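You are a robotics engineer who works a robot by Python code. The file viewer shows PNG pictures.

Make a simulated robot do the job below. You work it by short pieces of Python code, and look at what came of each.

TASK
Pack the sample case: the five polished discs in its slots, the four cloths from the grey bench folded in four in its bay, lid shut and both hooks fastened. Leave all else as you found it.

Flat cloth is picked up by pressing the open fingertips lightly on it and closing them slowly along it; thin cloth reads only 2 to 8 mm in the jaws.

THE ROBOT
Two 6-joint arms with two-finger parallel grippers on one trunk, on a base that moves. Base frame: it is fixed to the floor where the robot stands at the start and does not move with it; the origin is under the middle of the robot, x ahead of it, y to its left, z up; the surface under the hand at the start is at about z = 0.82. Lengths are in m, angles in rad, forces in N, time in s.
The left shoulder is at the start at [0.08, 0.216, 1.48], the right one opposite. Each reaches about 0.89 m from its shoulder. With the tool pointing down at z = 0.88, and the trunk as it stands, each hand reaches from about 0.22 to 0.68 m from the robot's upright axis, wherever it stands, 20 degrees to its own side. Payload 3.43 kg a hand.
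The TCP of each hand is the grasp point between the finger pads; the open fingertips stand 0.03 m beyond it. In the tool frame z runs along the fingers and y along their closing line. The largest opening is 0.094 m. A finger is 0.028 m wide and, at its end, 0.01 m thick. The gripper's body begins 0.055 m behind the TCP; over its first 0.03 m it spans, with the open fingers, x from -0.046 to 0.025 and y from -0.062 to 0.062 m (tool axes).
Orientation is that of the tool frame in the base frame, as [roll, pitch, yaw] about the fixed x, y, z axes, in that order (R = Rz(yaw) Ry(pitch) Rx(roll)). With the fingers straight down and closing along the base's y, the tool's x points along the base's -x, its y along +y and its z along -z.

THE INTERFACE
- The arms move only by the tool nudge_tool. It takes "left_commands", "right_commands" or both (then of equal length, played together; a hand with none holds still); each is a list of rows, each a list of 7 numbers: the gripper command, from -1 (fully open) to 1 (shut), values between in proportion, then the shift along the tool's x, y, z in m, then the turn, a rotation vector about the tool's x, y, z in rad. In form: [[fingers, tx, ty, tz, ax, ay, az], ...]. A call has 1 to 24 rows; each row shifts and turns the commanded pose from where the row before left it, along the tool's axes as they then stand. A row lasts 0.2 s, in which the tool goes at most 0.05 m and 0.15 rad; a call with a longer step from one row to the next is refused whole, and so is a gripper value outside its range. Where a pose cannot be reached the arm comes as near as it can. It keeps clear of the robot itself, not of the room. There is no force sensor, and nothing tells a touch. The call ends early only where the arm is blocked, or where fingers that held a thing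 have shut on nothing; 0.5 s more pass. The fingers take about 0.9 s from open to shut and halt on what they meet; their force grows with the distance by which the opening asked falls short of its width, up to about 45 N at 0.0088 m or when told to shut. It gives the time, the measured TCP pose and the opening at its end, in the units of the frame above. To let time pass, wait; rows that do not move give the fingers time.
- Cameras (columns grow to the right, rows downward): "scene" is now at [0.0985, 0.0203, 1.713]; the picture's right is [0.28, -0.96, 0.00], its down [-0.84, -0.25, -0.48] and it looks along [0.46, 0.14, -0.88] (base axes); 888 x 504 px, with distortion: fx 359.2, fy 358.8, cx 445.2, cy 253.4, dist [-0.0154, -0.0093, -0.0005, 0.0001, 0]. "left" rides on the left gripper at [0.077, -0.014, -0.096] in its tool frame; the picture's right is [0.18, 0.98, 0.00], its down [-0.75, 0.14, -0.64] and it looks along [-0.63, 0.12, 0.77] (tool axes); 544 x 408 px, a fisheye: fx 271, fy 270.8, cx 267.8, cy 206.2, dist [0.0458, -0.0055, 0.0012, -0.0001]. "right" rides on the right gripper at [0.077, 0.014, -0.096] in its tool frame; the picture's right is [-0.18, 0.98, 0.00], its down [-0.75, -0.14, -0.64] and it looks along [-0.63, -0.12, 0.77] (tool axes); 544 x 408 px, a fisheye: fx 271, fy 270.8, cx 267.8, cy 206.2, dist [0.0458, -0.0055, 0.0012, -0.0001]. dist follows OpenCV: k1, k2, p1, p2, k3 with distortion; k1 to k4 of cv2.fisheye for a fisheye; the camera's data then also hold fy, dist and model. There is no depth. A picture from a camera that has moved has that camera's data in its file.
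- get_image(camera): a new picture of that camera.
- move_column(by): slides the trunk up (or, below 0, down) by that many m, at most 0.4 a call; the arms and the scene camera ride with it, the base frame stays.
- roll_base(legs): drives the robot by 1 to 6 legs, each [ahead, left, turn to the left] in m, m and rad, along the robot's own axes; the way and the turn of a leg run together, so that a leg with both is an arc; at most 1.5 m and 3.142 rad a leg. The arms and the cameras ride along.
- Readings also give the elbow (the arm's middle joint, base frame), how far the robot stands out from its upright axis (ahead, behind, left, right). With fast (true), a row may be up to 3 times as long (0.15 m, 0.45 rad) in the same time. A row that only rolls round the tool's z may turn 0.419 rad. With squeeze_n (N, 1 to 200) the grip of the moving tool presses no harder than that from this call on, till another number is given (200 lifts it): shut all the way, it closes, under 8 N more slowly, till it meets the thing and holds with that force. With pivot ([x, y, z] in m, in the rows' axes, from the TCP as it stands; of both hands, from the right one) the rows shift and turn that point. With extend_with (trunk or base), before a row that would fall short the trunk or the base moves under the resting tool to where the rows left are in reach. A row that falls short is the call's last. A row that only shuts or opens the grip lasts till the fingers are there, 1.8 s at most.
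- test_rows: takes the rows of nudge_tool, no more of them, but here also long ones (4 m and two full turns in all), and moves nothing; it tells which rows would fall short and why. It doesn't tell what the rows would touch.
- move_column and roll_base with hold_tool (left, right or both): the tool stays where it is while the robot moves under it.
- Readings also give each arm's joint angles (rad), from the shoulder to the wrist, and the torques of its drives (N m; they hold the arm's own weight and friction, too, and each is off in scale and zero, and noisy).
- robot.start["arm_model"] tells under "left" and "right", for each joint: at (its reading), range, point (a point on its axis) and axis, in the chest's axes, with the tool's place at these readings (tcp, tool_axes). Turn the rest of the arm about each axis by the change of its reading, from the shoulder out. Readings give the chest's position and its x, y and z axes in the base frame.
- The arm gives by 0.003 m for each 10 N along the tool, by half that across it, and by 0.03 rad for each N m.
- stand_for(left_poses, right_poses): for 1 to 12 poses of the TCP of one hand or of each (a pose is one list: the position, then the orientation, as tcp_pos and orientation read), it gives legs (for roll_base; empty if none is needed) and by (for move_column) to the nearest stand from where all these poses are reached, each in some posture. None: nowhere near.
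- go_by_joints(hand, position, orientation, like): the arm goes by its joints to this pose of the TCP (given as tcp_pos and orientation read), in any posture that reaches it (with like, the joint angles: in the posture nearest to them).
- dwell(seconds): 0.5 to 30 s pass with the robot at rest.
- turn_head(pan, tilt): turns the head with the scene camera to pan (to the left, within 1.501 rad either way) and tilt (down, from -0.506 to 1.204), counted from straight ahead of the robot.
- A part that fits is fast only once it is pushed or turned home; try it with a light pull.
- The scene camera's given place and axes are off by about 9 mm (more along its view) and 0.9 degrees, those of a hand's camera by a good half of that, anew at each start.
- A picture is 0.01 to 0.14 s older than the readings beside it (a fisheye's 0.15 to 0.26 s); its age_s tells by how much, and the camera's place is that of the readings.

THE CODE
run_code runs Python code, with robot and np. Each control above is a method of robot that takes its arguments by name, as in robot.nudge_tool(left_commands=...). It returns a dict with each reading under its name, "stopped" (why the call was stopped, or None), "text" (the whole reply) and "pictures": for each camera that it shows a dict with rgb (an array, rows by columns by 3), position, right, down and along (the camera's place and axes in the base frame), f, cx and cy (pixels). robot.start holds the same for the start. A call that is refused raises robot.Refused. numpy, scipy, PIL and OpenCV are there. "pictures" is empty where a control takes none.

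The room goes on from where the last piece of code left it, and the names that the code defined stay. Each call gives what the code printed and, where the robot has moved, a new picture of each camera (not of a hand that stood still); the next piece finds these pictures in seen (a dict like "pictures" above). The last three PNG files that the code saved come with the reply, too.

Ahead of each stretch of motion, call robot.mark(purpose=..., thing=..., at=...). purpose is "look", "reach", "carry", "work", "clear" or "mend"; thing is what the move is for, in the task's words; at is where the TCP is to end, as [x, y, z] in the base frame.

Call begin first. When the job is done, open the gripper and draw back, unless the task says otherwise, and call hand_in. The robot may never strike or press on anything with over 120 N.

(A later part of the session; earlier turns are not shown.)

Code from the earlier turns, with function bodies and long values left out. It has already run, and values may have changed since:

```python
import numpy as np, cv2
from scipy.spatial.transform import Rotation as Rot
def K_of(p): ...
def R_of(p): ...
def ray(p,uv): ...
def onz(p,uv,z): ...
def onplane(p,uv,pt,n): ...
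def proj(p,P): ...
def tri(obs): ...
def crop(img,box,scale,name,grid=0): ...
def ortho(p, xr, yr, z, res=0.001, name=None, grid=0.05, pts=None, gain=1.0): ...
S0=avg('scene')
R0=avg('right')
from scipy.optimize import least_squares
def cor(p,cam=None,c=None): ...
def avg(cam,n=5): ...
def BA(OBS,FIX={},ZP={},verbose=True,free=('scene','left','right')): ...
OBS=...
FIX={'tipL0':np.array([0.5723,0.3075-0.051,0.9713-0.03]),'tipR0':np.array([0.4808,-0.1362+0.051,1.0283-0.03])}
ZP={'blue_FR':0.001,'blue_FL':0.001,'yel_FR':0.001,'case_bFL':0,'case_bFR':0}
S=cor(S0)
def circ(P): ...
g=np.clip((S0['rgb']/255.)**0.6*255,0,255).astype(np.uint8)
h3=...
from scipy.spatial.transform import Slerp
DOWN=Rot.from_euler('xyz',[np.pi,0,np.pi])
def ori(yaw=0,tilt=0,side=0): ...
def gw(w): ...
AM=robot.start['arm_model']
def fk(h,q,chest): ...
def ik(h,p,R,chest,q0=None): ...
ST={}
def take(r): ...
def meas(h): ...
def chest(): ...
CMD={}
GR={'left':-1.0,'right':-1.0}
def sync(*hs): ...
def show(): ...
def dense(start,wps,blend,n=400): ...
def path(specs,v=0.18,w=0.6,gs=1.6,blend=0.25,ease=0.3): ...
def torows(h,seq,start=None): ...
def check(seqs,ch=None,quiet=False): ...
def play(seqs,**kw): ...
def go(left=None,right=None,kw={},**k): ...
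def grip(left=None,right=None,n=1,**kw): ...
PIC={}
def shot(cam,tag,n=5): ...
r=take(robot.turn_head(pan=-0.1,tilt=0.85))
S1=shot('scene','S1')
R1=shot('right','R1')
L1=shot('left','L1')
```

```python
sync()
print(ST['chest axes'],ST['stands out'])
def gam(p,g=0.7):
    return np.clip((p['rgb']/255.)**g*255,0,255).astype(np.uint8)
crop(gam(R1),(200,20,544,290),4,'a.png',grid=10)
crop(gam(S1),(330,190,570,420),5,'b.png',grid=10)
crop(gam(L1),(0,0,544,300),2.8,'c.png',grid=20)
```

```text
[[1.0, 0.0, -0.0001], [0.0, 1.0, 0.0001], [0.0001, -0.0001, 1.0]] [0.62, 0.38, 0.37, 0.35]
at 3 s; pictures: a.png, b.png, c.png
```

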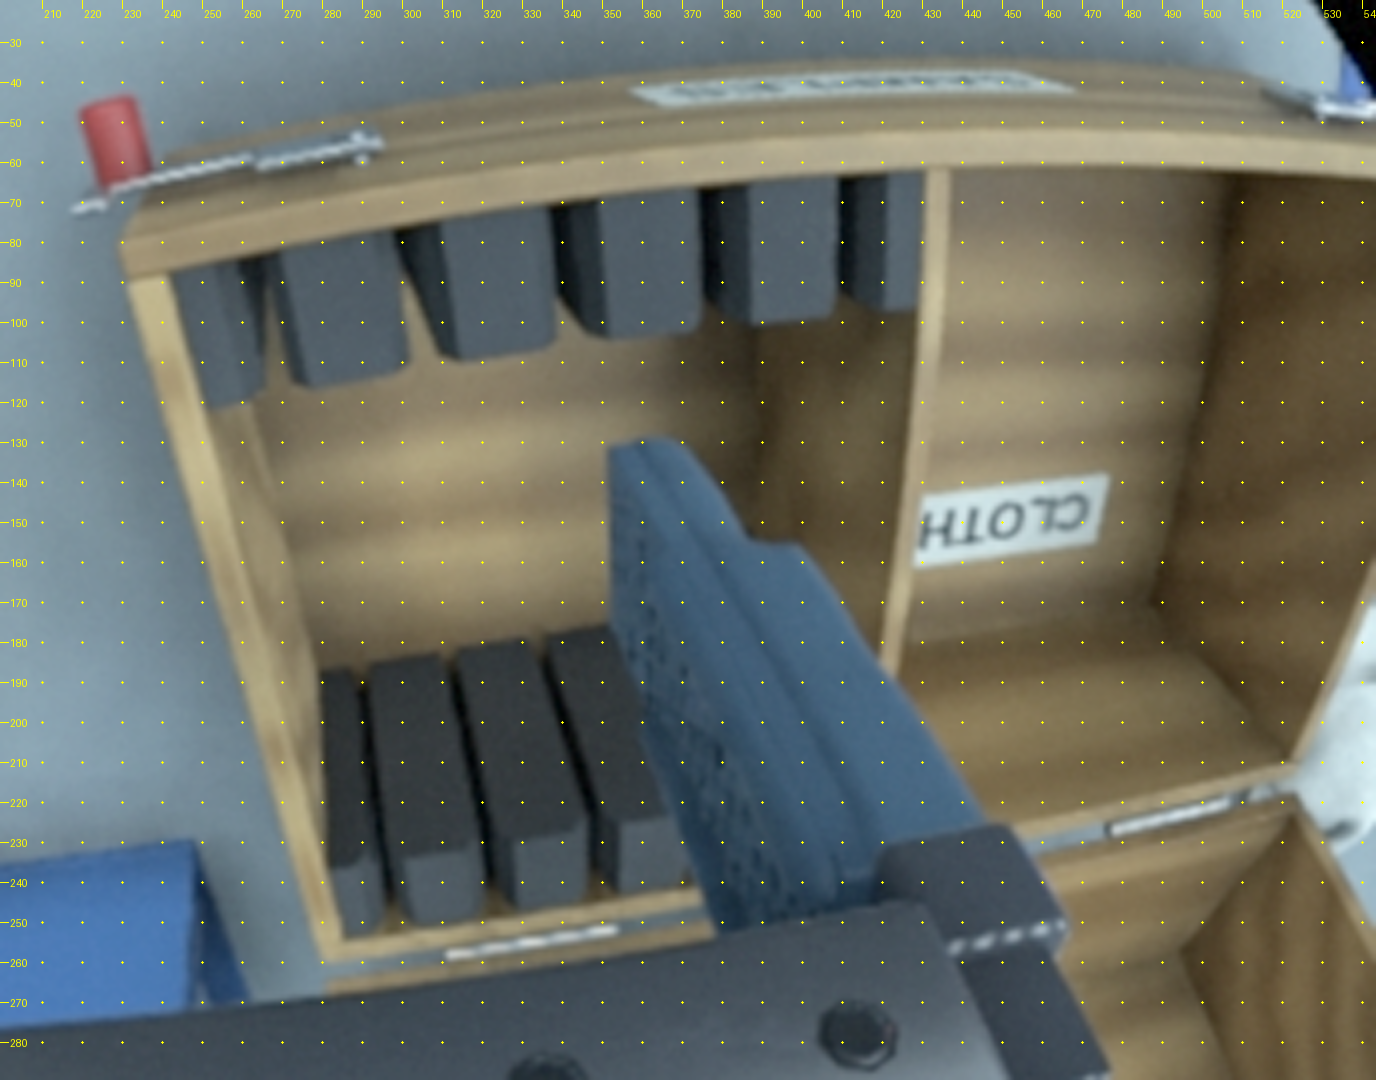

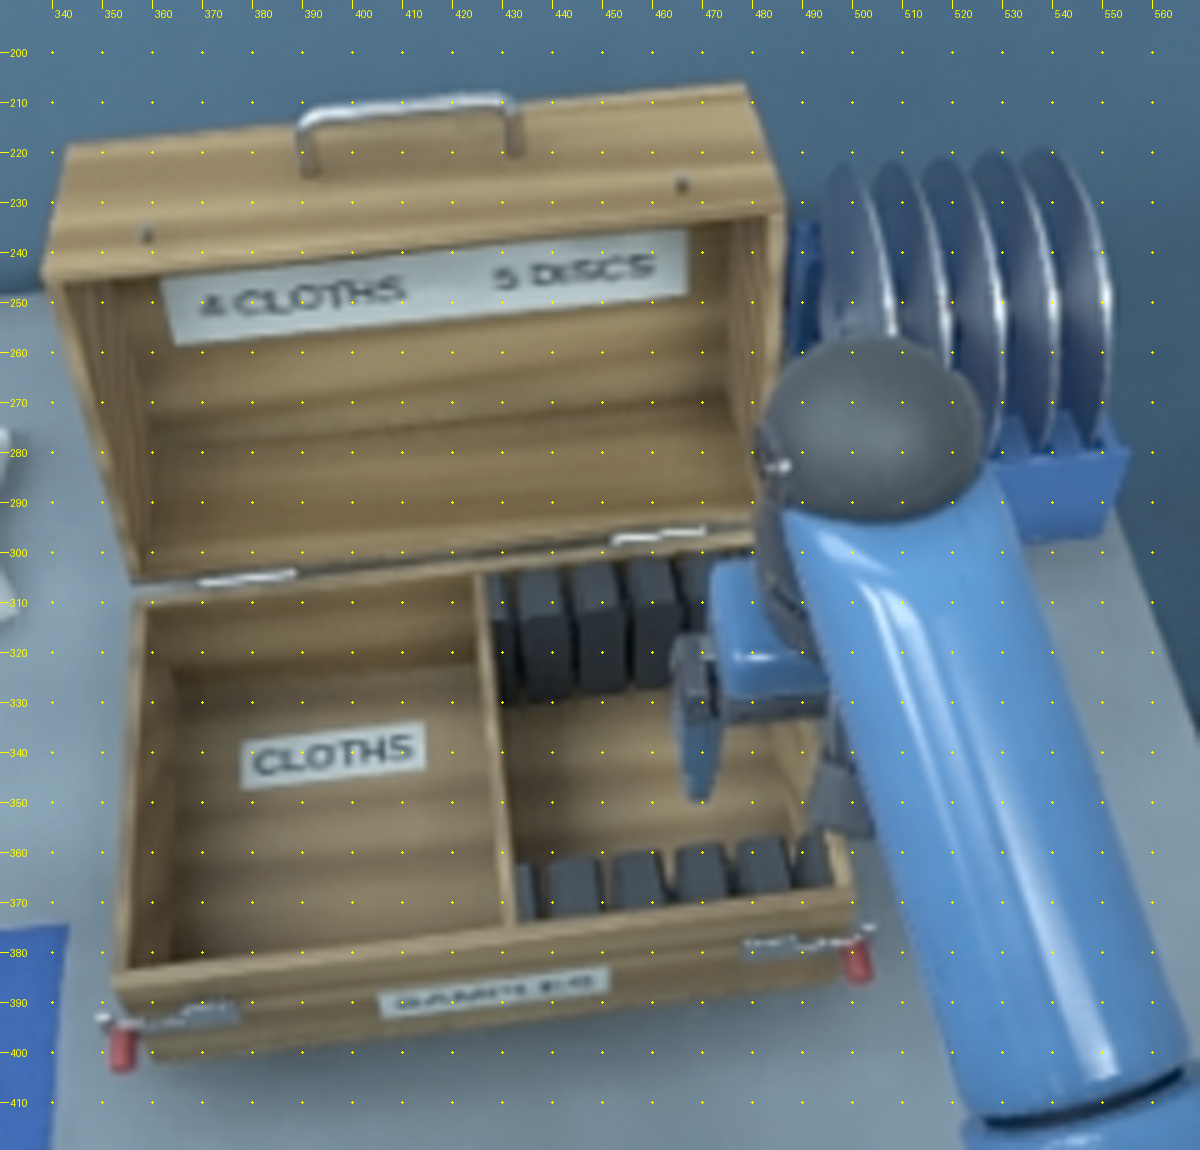

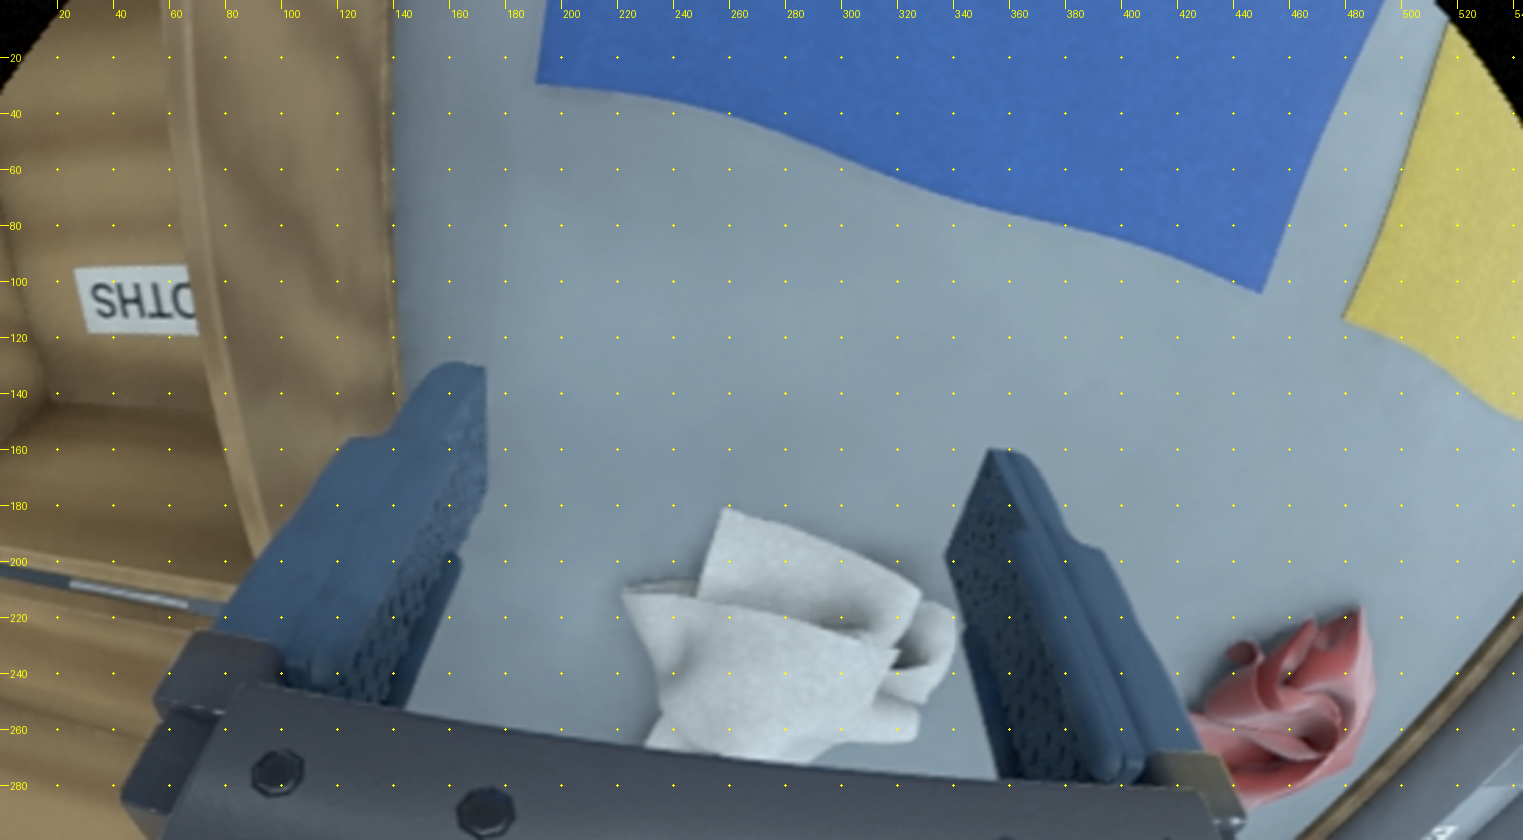

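```python
def add(p,**k):
    for n,uv in k.items(): OBS.setdefault(n,[]).append((p,uv))
add(R1,clo_bl=(476.7,137.5),clo_tl=(473,154.7),sam_bl=(453,37),sam_tl=(468.5,42),sam_br=(357,41.5),sam_tr=(364.5,46.3),
    case_tFR=(229.3,80),case_tBR=(280,260.5),case_tBL=(523.5,213),div_F=(433.7,61.5),rack_bFL=(247.7,229.3),
    knobR=(226,45),hingeR=(332.5,255),hingeL=(500,221.5))
add(S1,blue_FR=(343.5,374.3),case_bFL=(360,402.3),case_tFL=(352,387),sam_bl=(406,393.5),sam_tl=(405,388),sam_br=(451,387.7),sam_tr=(451.3,382.7),
    clo_bl=(378,347.3),clo_tl=(377.7,338),clo_br=(414.7,343.3),clo_tr=(414,333.7),case_tBL=(356,309.5),case_tFR=(500.7,369.7),div_F=(431.7,374.5),
    rack_tFR=(555.3,279.3),rack_bFR=(549.3,297),tipR1=(469,349),pinL=(359,236.7),pinR=(466,226.7),
    lid_tL=(337.7,242.5),lid_oL=(343.3,218.3),lid_oR=(478.7,206),lid_tR=(487,229.5),lab_bl=(364.3,258.7),lab_br=(467.3,248),hingeR=(461.3,296.7),hingeL=(379,305.3))
add(S0,case_tBR=(566.5,188.5),div_F=(495.3,236.5),rack_bFL=(577.7,203),rack_tFR=(644.5,197),pinL=(469.9,91),pinR=(574.5,108.5),sam_tr=(508.5,251.3),
    lid_tL=(449.7,93),lid_oL=(460,73),lid_oR=(594.5,94.5),lid_tR=(593.7,116),lab_bl=(467.3,121.3),lab_br=(567,138.7),hingeR=(545,183),hingeL=(467,167.5))
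add(R0,case_tFR=(304.3,205.7),div_F=(450.7,187))
add(L1,blue_FR=(190.7,29),blue_FL=(450.3,104.3),yel_FR=(478.7,113),clo_br=(25.7,95.3),clo_tr=(30.7,118))
FIX['tipR1']=meas('right')[0]+[0,0.051,-0.03]
ZP['rack_bFL']=0;ZP['rack_bFR']=0
PT,ZT=BA(OBS,FIX,ZP)
```

```text
scene [-0.0012 -0.0095  0.0168 -0.0005 -0.0048 -0.0019] sd [0.0031 0.0031 0.0015 0.0027 0.0029 0.0016]
left [-0.0074 -0.0027  0.0075 -0.0008  0.0086 -0.0002] sd [0.0038 0.0035 0.0028 0.0015 0.0018 0.0025]
right [-0.002  -0.0015  0.0075  0.0007  0.0103 -0.0019] sd [0.0037 0.0031 0.003  0.0012 0.0018 0.0025]
table 0.83 0.0026 rms 0.5052911526399113
blue_FR [0.6546 0.2729 0.831 ] sd [1.7 1.2 2.6]
blue_FL [0.6661 0.5314 0.831 ] sd [2.  1.8 2.7]
yel_FR [0.6624 0.5748 0.8311] sd [2.1 2.  2.7]
case_bFL [0.5777 0.2244 0.8301] sd [1.7 1.2 2.6]
case_tFL [0.5775 0.2239 0.9309] sd [1.9 1.2 2.9]
sam_bl [0.578  0.109  0.8589] sd [1.6 1.1 2.6]
sam_tl [0.5785 0.1082 0.8882] sd [1.6 1.1 2.5]
sam_br [ 0.58   -0.0007  0.8579] sd [1.7 1.1 3. ]
clo_bl [0.7171 0.182  0.8392] sd [2.2 1.8 3.3]
clo_tl [0.7463 0.184  0.8378] sd [2.4 1.8 3.4]
clo_br [0.7205 0.0827 0.836 ] sd [1.9 1.4 2.9]
clo_tr [0.748  0.084  0.8374] sd [2.  1.4 2.9]
case_tBL [0.7834 0.2255 0.9355] sd [2.6 1.9 3.1]
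case_bFR [ 0.5829 -0.1175  0.83  ] sd [2.  1.3 2.7]
sam_tr [ 0.5813 -0.0015  0.8843] sd [1.8 1.2 3.8]
case_tFR [ 0.5829 -0.118   0.9308] sd [1.7 1.  2.7]
case_tBR [ 0.786  -0.1142  0.9364] sd [8.6 1.7 7.9]
div_F [0.5882 0.0415 0.9306] sd [1.7 1.1 2.6]
rack_bFL [ 0.8318 -0.1698  0.83  ] sd [2.6 1.6 2.7]
hingeR [ 0.7895 -0.0536  0.9364] sd [4.  1.1 4.3]
hingeL [0.7755 0.1649 0.947 ] sd [2.6 1.8 3.1]
rack_tFR [ 0.8297 -0.3272  0.9179] sd [12.5  6.7 15.7]
rack_bFR [ 0.8295 -0.3284  0.83  ] sd [2.8 2.5 2.7]
pinL [0.8445 0.1812 1.1411] sd [12.5  3.2 11.1]
pinR [ 0.8421 -0.0679  1.1455] sd [12.   2.2 10.7]
lid_tL [0.8556 0.2362 1.1167] sd [13.   4.2 11.8]
lid_oL [0.9413 0.2311 1.115 ] sd [16.1  4.5 13.1]
lid_oR [ 0.9345 -0.1139  1.1237] sd [15.4  3.2 12.5]
lid_tR [ 0.8203 -0.112   1.152 ] sd [11.4  2.8 10.4]
lab_bl [0.9078 0.1989 0.9913] sd [15.1  3.9 15.4]
lab_br [ 0.9112 -0.085   0.993 ] sd [15.   2.7 15.2]
  big ('tipR0', 'scene', 'S0', array([ 0.8, -1.9]))
  big ('hingeL', 'scene', 'S1', array([-0.5,  1.7]))
  big ('tipR1', 'scene', 'S1', array([-0.3, -1.5]))
at 3 s; pictures: none, as the robot has not moved
```

```python
for h,p in(('left',L1),('right',R1)):
    P,R=meas(h)
    pts=[P+R.apply([sx*0.014,sy*0.047,0.03]) for sy in(-1,1) for sx in(1,-1)]
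    print(h,'nominal',np.round(proj(p,pts),1).tolist()); print('   cal',np.round(proj(cor(p),pts),1).tolist())
    print('cam in tool',R.inv().apply(p['position']-P),R.inv().apply(p['right']),R.inv().apply(p['along']))
crop(gam(L1),(110,110,400,290),5,'a.png',grid=10)
crop(gam(R1),(130,110,420,290),5,'b.png',grid=10)
```

```text
left nominal [[183.0, 132.6], [182.6, 176.6], [355.3, 161.3], [338.8, 200.0]]
   cal [[185.3, 115.6], [184.6, 160.5], [356.3, 143.6], [340.4, 183.4]]
cam in tool [ 0.0775 -0.0142 -0.0967] [ 0.184   0.9829 -0.0001] [-0.6313  0.1182  0.7665]
right nominal [[177.8, 161.8], [194.6, 200.6], [351.1, 132.9], [351.6, 177.2]]
   cal [[178.3, 144.6], [194.7, 184.0], [347.5, 113.9], [349.1, 158.8]]
cam in tool [ 0.0771  0.0153 -0.0957] [-0.1836  0.983   0.0004] [-0.6319 -0.1183  0.766 ]
at 3 s; pictures: a.png, b.png
```

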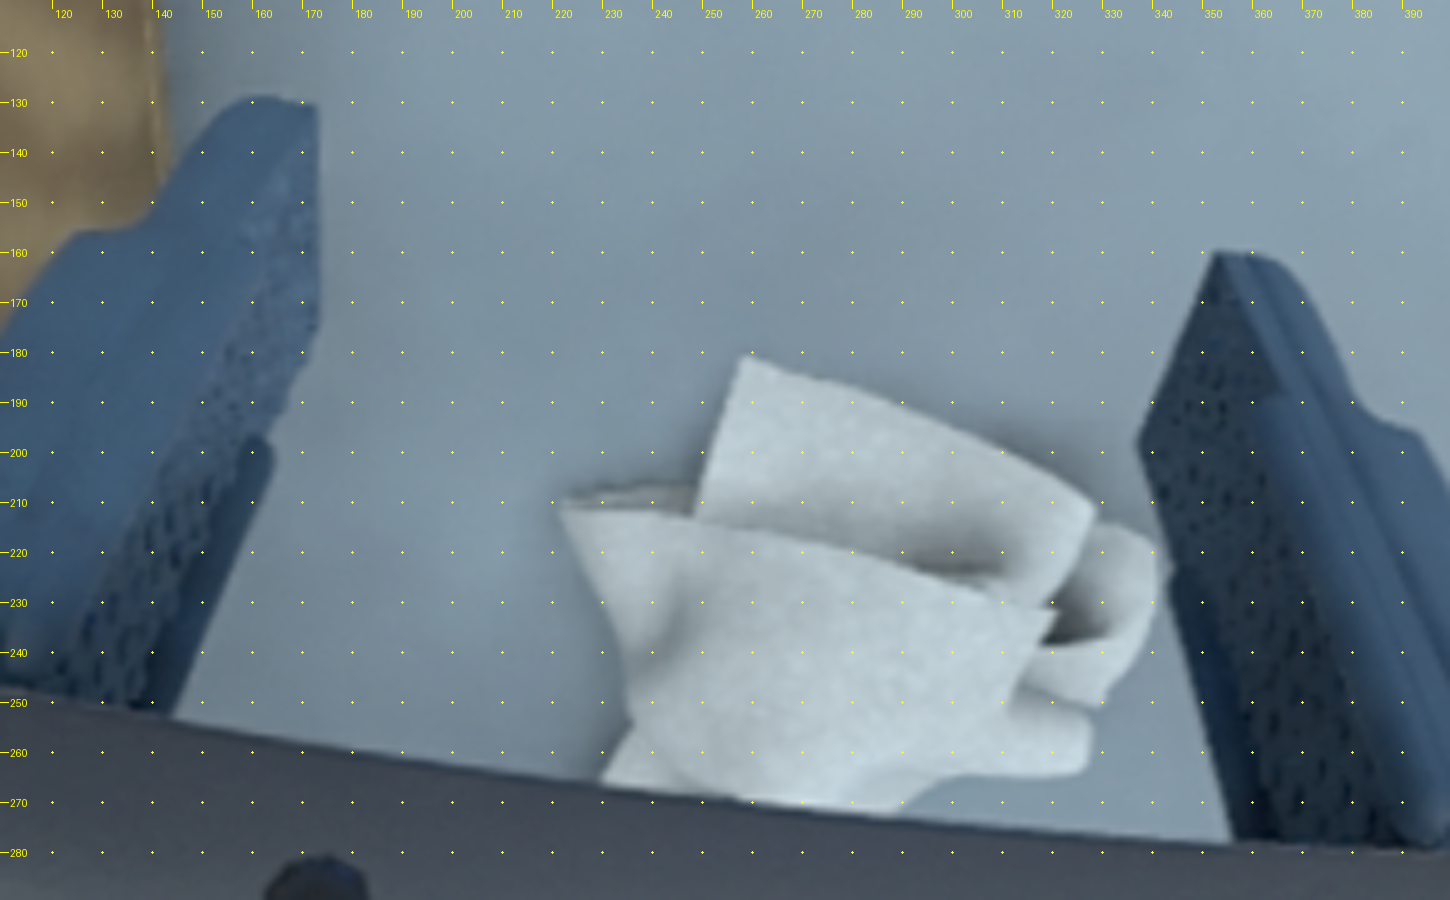

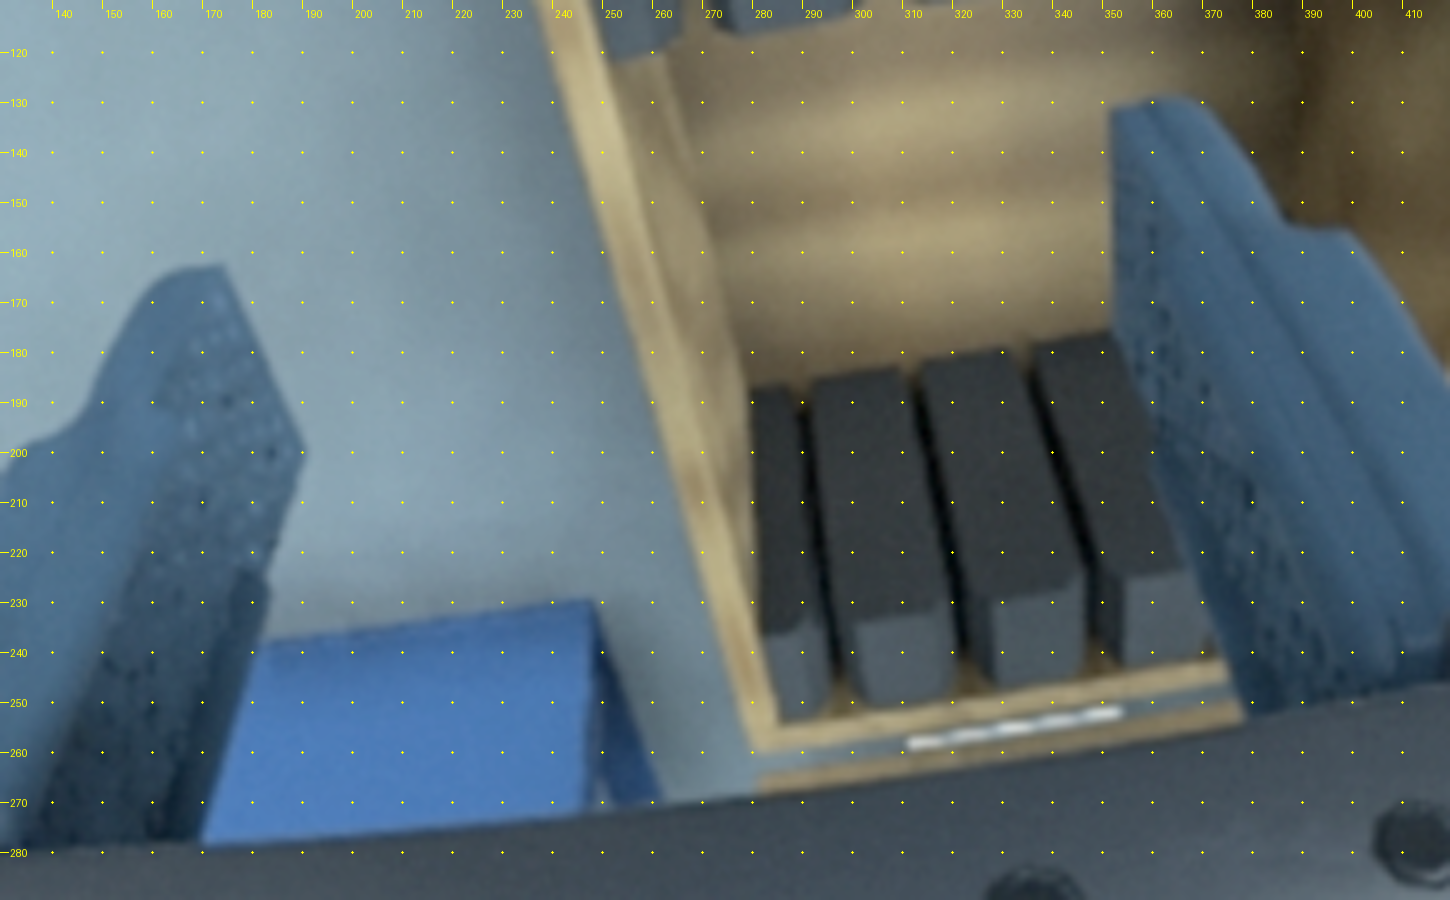

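```python
src=open('helpers.py').read()
src=src.replace("sig={'scene':[.009]*3+[.004,.004,.007],'left':[.005]*3+[.0025,.0025,.004],'right':[.005]*3+[.0025,.0025,.004]}","sig={'scene':[.012]*3+[.007,.007,.012],'left':[.006]*3+[.003,.003,.005],'right':[.006]*3+[.003,.003,.005]}")
open('helpers.py','w').write(src)
i=src.index('def BA(');j=src.index('from scipy.interpolate');exec(src[i:j])
def toolpose_from_cam(p):
    # tool pose implied by the told camera pose
    h=p['cam']; s=-1 if h=='left' else 1
    r=np.array([-s*0.1840,0.9829,0]);a=np.array([-0.6316,-s*0.1182,0.7662]);d=np.cross(a,r)
    Rc=np.stack([r,d,a],1);U,_,Vt=np.linalg.svd(R_of(p)@Rc.T);Rt=U@Vt
    return np.array(p['position'])-Rt@np.array([0.0773,s*0.0145,-0.0963]),Rot.from_matrix(Rt)
for h,p,uvs in(('left',L1,[(173,130.7),(173.5,176),(352.5,159.5),(336.7,198.5)]),('right',R1,[(174.3,162),(190.7,200),(351.5,131),(352,176)])):
    P,R=toolpose_from_cam(p)
    pts=[P+R.apply([sx*0.014,sy*0.0475,0.03]) for sy in(-1,1) for sx in(1,-1)]
    for i in range(4): FIX[h+'f%d'%i]=pts[i]; OBS[h+'f%d'%i]=[(p,uvs[i])]
for n in('tipL0','tipR0','tipR1','hingeL'): OBS.pop(n,None);FIX.pop(n,None)
PT,ZT=BA(OBS,FIX,ZP)
```

```text
scene [-0.0009 -0.0139  0.0125  0.0003  0.0051  0.001 ] sd [0.0033 0.0034 0.0013 0.0033 0.0034 0.0013]
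left [-0.0026 -0.0026  0.0074  0.0039 -0.0001  0.0039] sd [0.0035 0.0036 0.0021 0.0006 0.0005 0.0005]
right [-0.0027 -0.0007  0.0052  0.0019 -0.0005  0.0026] sd [0.0031 0.0026 0.0019 0.0005 0.0005 0.0005]
table 0.8193 0.0011 rms 0.3638623824103467
blue_FR [0.649  0.2762 0.8205] sd [0.7 0.6 1.1]
blue_FL [0.6604 0.5362 0.8203] sd [0.9 1.3 1.2]
yel_FR [0.6566 0.5798 0.8204] sd [1.  1.5 1.2]
case_bFL [0.5722 0.2273 0.8191] sd [0.8 0.7 1.1]
case_tFL [0.5729 0.2267 0.9199] sd [1.  0.9 1.8]
sam_bl [0.5727 0.1111 0.8482] sd [0.7 0.8 0.9]
sam_tl [0.5733 0.1103 0.8776] sd [0.6 0.8 0.9]
sam_br [0.5749 0.0012 0.8476] sd [0.9 0.8 1.9]
clo_bl [0.7124 0.1853 0.8275] sd [1.6 1.6 2.3]
clo_tl [0.7418 0.1875 0.8261] sd [1.8 1.6 2.4]
clo_br [0.715  0.0857 0.8262] sd [1.1 1.1 1.6]
clo_tr [0.7425 0.0871 0.8275] sd [1.2 1.2 1.6]
case_tBL [0.7789 0.2294 0.924 ] sd [1.9 1.7 2.1]
case_bFR [ 0.5782 -0.1153  0.8193] sd [1.3 0.9 1.3]
sam_tr [0.5761 0.0002 0.8746] sd [0.9 1.  2.9]
case_tFR [ 0.578  -0.1158  0.9205] sd [0.7 0.5 1.4]
case_tBR [ 0.7842 -0.1122  0.9237] sd [8.4 1.4 7.2]
div_F [0.583  0.0435 0.9202] sd [0.7 0.9 1.4]
rack_bFL [ 0.8278 -0.1675  0.8193] sd [2.  1.3 1.3]
hingeR [ 0.7874 -0.0509  0.9239] sd [3.6 0.8 3.4]
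rack_tFR [ 0.8324 -0.3275  0.9014] sd [12.6  6.7 15.9]
rack_bFR [ 0.8278 -0.3255  0.8193] sd [2.4 2.3 1.3]
pinL [0.8376 0.1844 1.1332] sd [12.5  3.2 10.9]
pinR [ 0.8396 -0.0652  1.1348] sd [12.   2.2 10.6]
lid_tL [0.8483 0.2394 1.109 ] sd [12.9  4.2 11.6]
lid_oL [0.9334 0.2347 1.1078] sd [16.1  4.5 13. ]
lid_oR [ 0.9331 -0.1109  1.1125] sd [15.4  3.2 12.5]
lid_tR [ 0.8182 -0.1098  1.1411] sd [11.3  2.8 10.2]
lab_bl [0.9023 0.203  0.9819] sd [15.1  3.9 15.3]
lab_br [ 0.9102 -0.082   0.9806] sd [15.1  2.6 15.2]
at 3 s; pictures: none, as the robot has not moved
```

```python
R=cor(R1)
b=onz(R,[(291.5,185),(309,183),(313.5,181.5),(331,179.3),(336,178)],0.828);print(b)
print(onplane(R,[(300.5,234),(317,231.5),(327.5,229),(344,226),(354,224.5)],b[1],[1,0,0]))
Rg=dict(R);Rg['rgb']=gam(R1,0.6)
ortho(Rg,(0.55,0.82),(-0.15,0.08),0.90,0.00025,'a.png',grid=0.01)
Sg=dict(cor(S1));Sg['rgb']=gam(S1,0.6)
ortho(Sg,(0.55,0.82),(-0.15,0.08),0.90,0.00025,'b.png',grid=0.01)
```

```text
[[ 0.7489 -0.0875  0.828 ]
 [ 0.75   -0.064   0.828 ]
 [ 0.7487 -0.0577  0.828 ]
 [ 0.7493 -0.034   0.828 ]
 [ 0.7484 -0.0272  0.828 ]]
[[ 0.75   -0.0841  0.9183]
 [ 0.75   -0.066   0.9181]
 [ 0.75   -0.0542  0.9167]
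 [ 0.75   -0.0357  0.9159]
 [ 0.75   -0.0245  0.916 ]]
at 3 s; pictures: a.png, b.png
```

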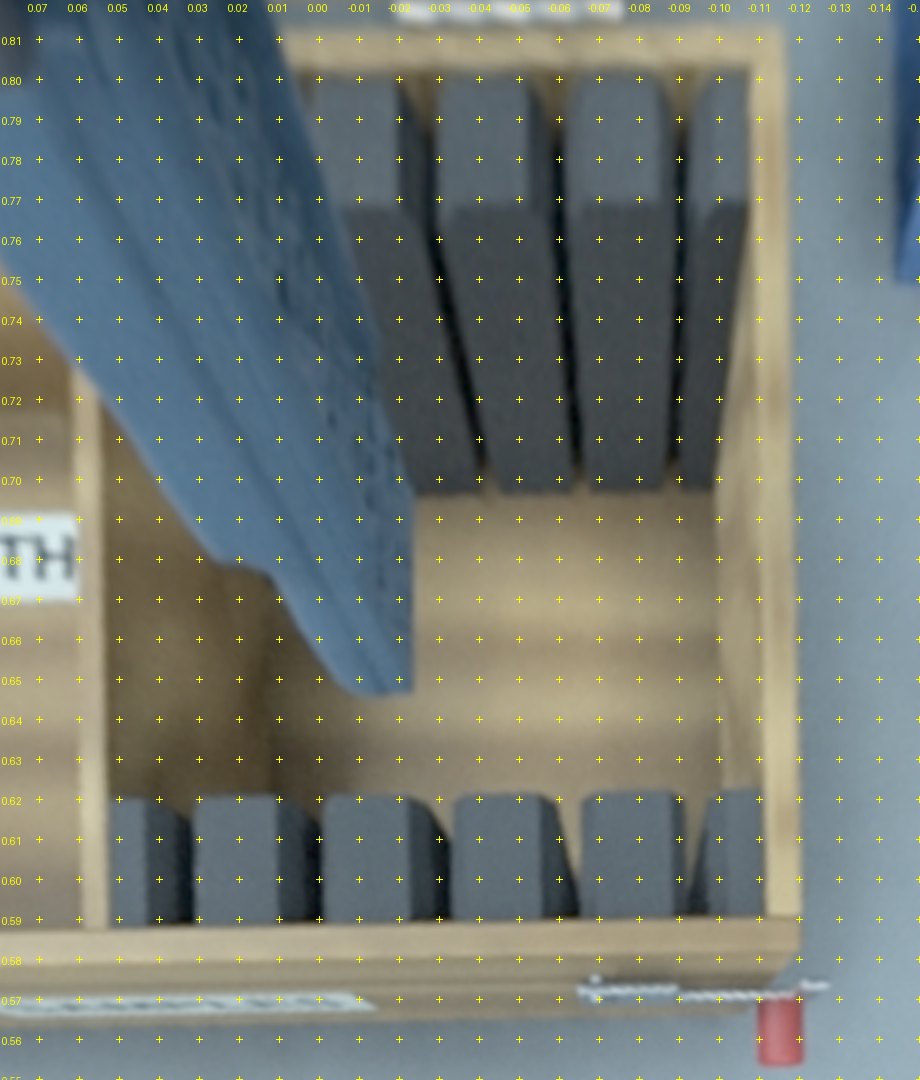

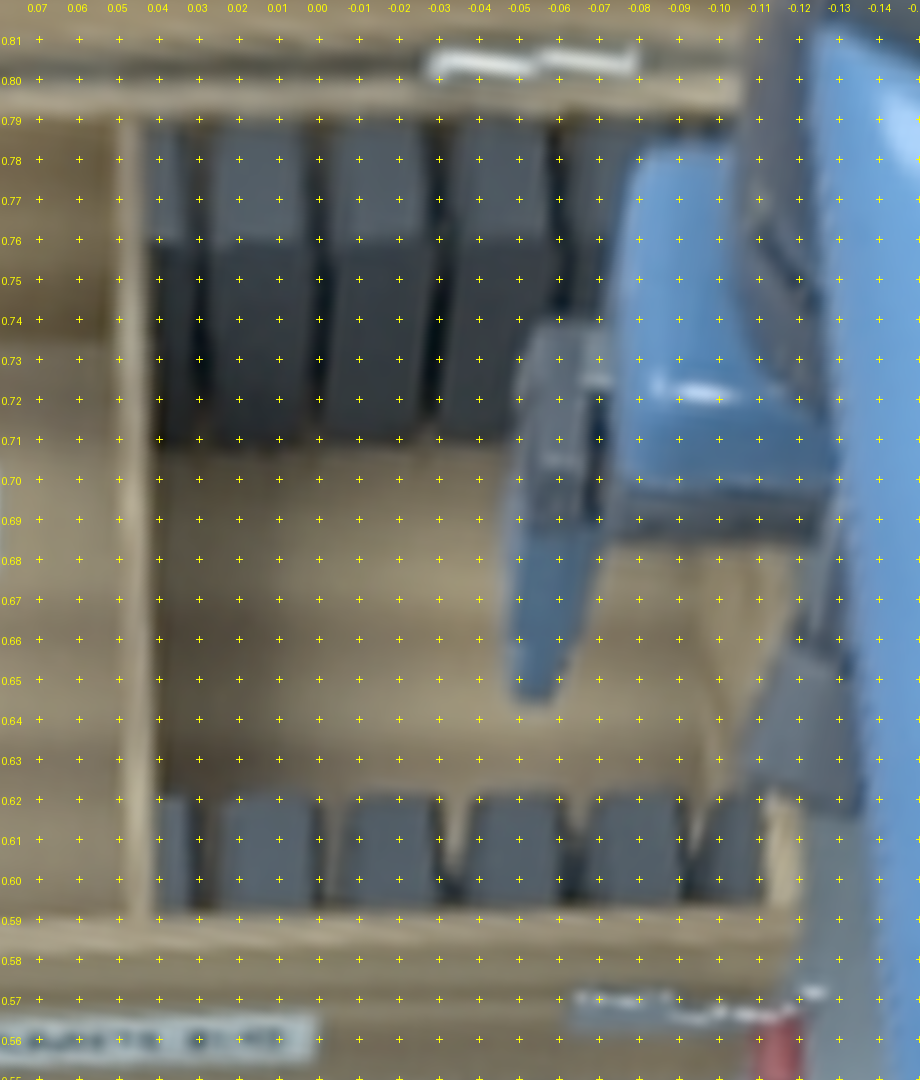

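```python
R=cor(R1)
print(onz(R,[(258,84),(268,82),(297,77.5),(310,75.5),(337.5,71),(349,69),(374,66),(387,64.5),(409,63),(421,62.5)],0.917))
TILT=35
Rd=ori(0.5,TILT); zt=Rd.apply([0,0,1])
pre=np.array([0.925,-0.187,0.92])-zt*(0.085+0.09)
robot.mark(purpose='reach',thing='first polished disc',at=list(pre))
go(right=[([0.72,-0.18,1.07],ori(0.3,20),gw(0.04)),(pre,Rd,gw(0.016))])
show()
R2=shot('right','R2');S2=shot('scene','S2')
crop(gam(R2),(100,0,444,300),4,'a.png',grid=10)
```

```text
[[ 0.5865 -0.0961  0.917 ]
 [ 0.5864 -0.0885  0.917 ]
 [ 0.5868 -0.0666  0.917 ]
 [ 0.5867 -0.0568  0.917 ]
 [ 0.586  -0.0357  0.917 ]
 [ 0.5855 -0.0267  0.917 ]
 [ 0.5849 -0.0068  0.917 ]
 [ 0.5845  0.0039  0.917 ]
 [ 0.5843  0.0228  0.917 ]
 [ 0.5842  0.0336  0.917 ]]
left tcp [0.7027 0.3475 0.9713] err mm [ 0.   0.1 -0.1] rot [0. 0. 0.] w 0.094 q [0.185, 0.419, 0.0, 1.307, 0.0, -1.724, -0.185] tq [0.17, 17.37, 0.18, 7.39, -0.01, 0.1, -0.07]
right tcp [ 0.8247 -0.188   1.0635] err mm [ 0.1 -0.1  0.1] rot [-0.001  0.002  0.003] w 0.0154 q [0.026, 0.428, 0.0, 1.466, 0.021, -1.286, -0.037] tq [-0.44, 16.38, 0.57, 5.97, -0.05, 0.71, 0.19]
clock 5.7 base [0.1323, 0.0426, -0.005] chest [0.1307, 0.0399, 1.4803] stopped None
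at 6 s; pictures: scene, right, a.png
```

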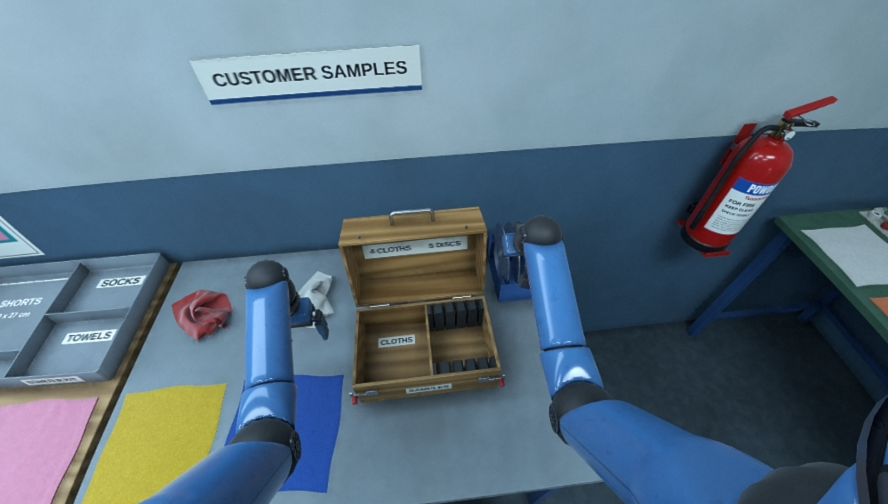

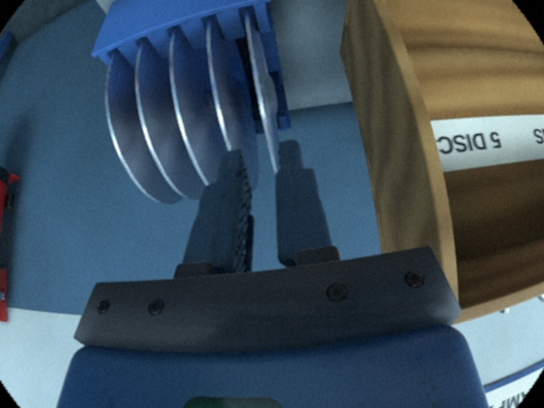

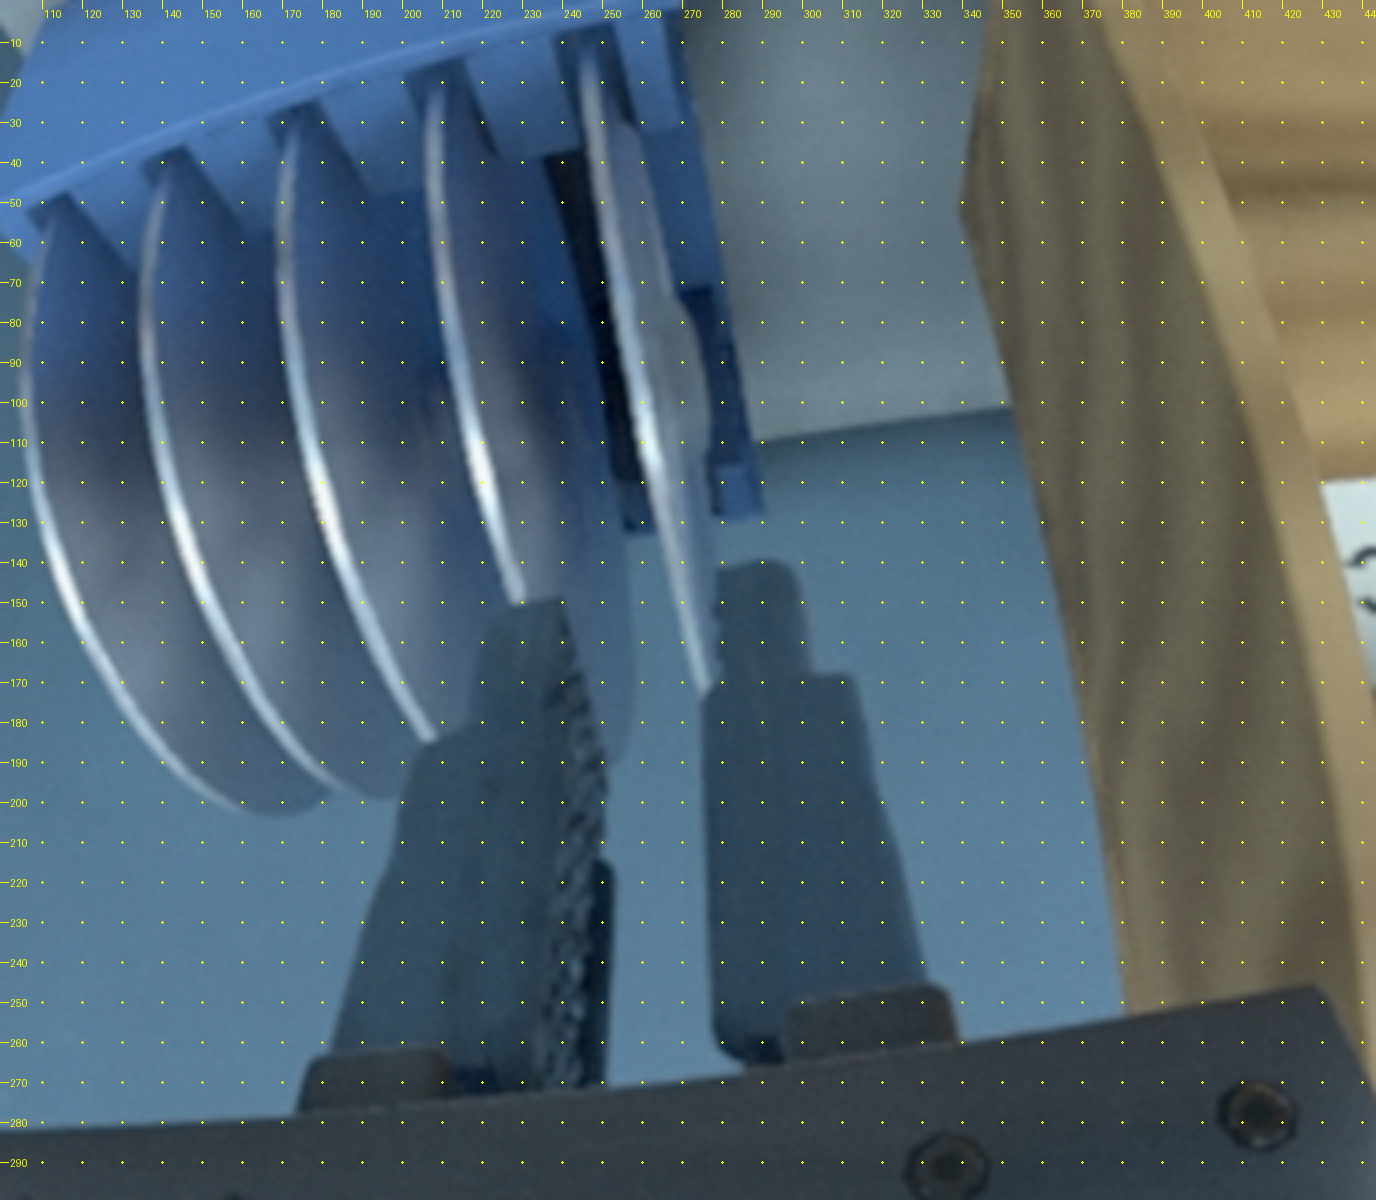

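```python
R2=shot('right','R2',12)
crop(gam(R2,0.8),(80,0,300,210),6,'a.png',grid=10)
crop(gam(S2),(470,200,570,320),10,'b.png',grid=10)
crop(gam(S1),(470,200,570,320),10,'c.png',grid=10)
```

```text
at 6 s; pictures: a.png, b.png, c.png
```

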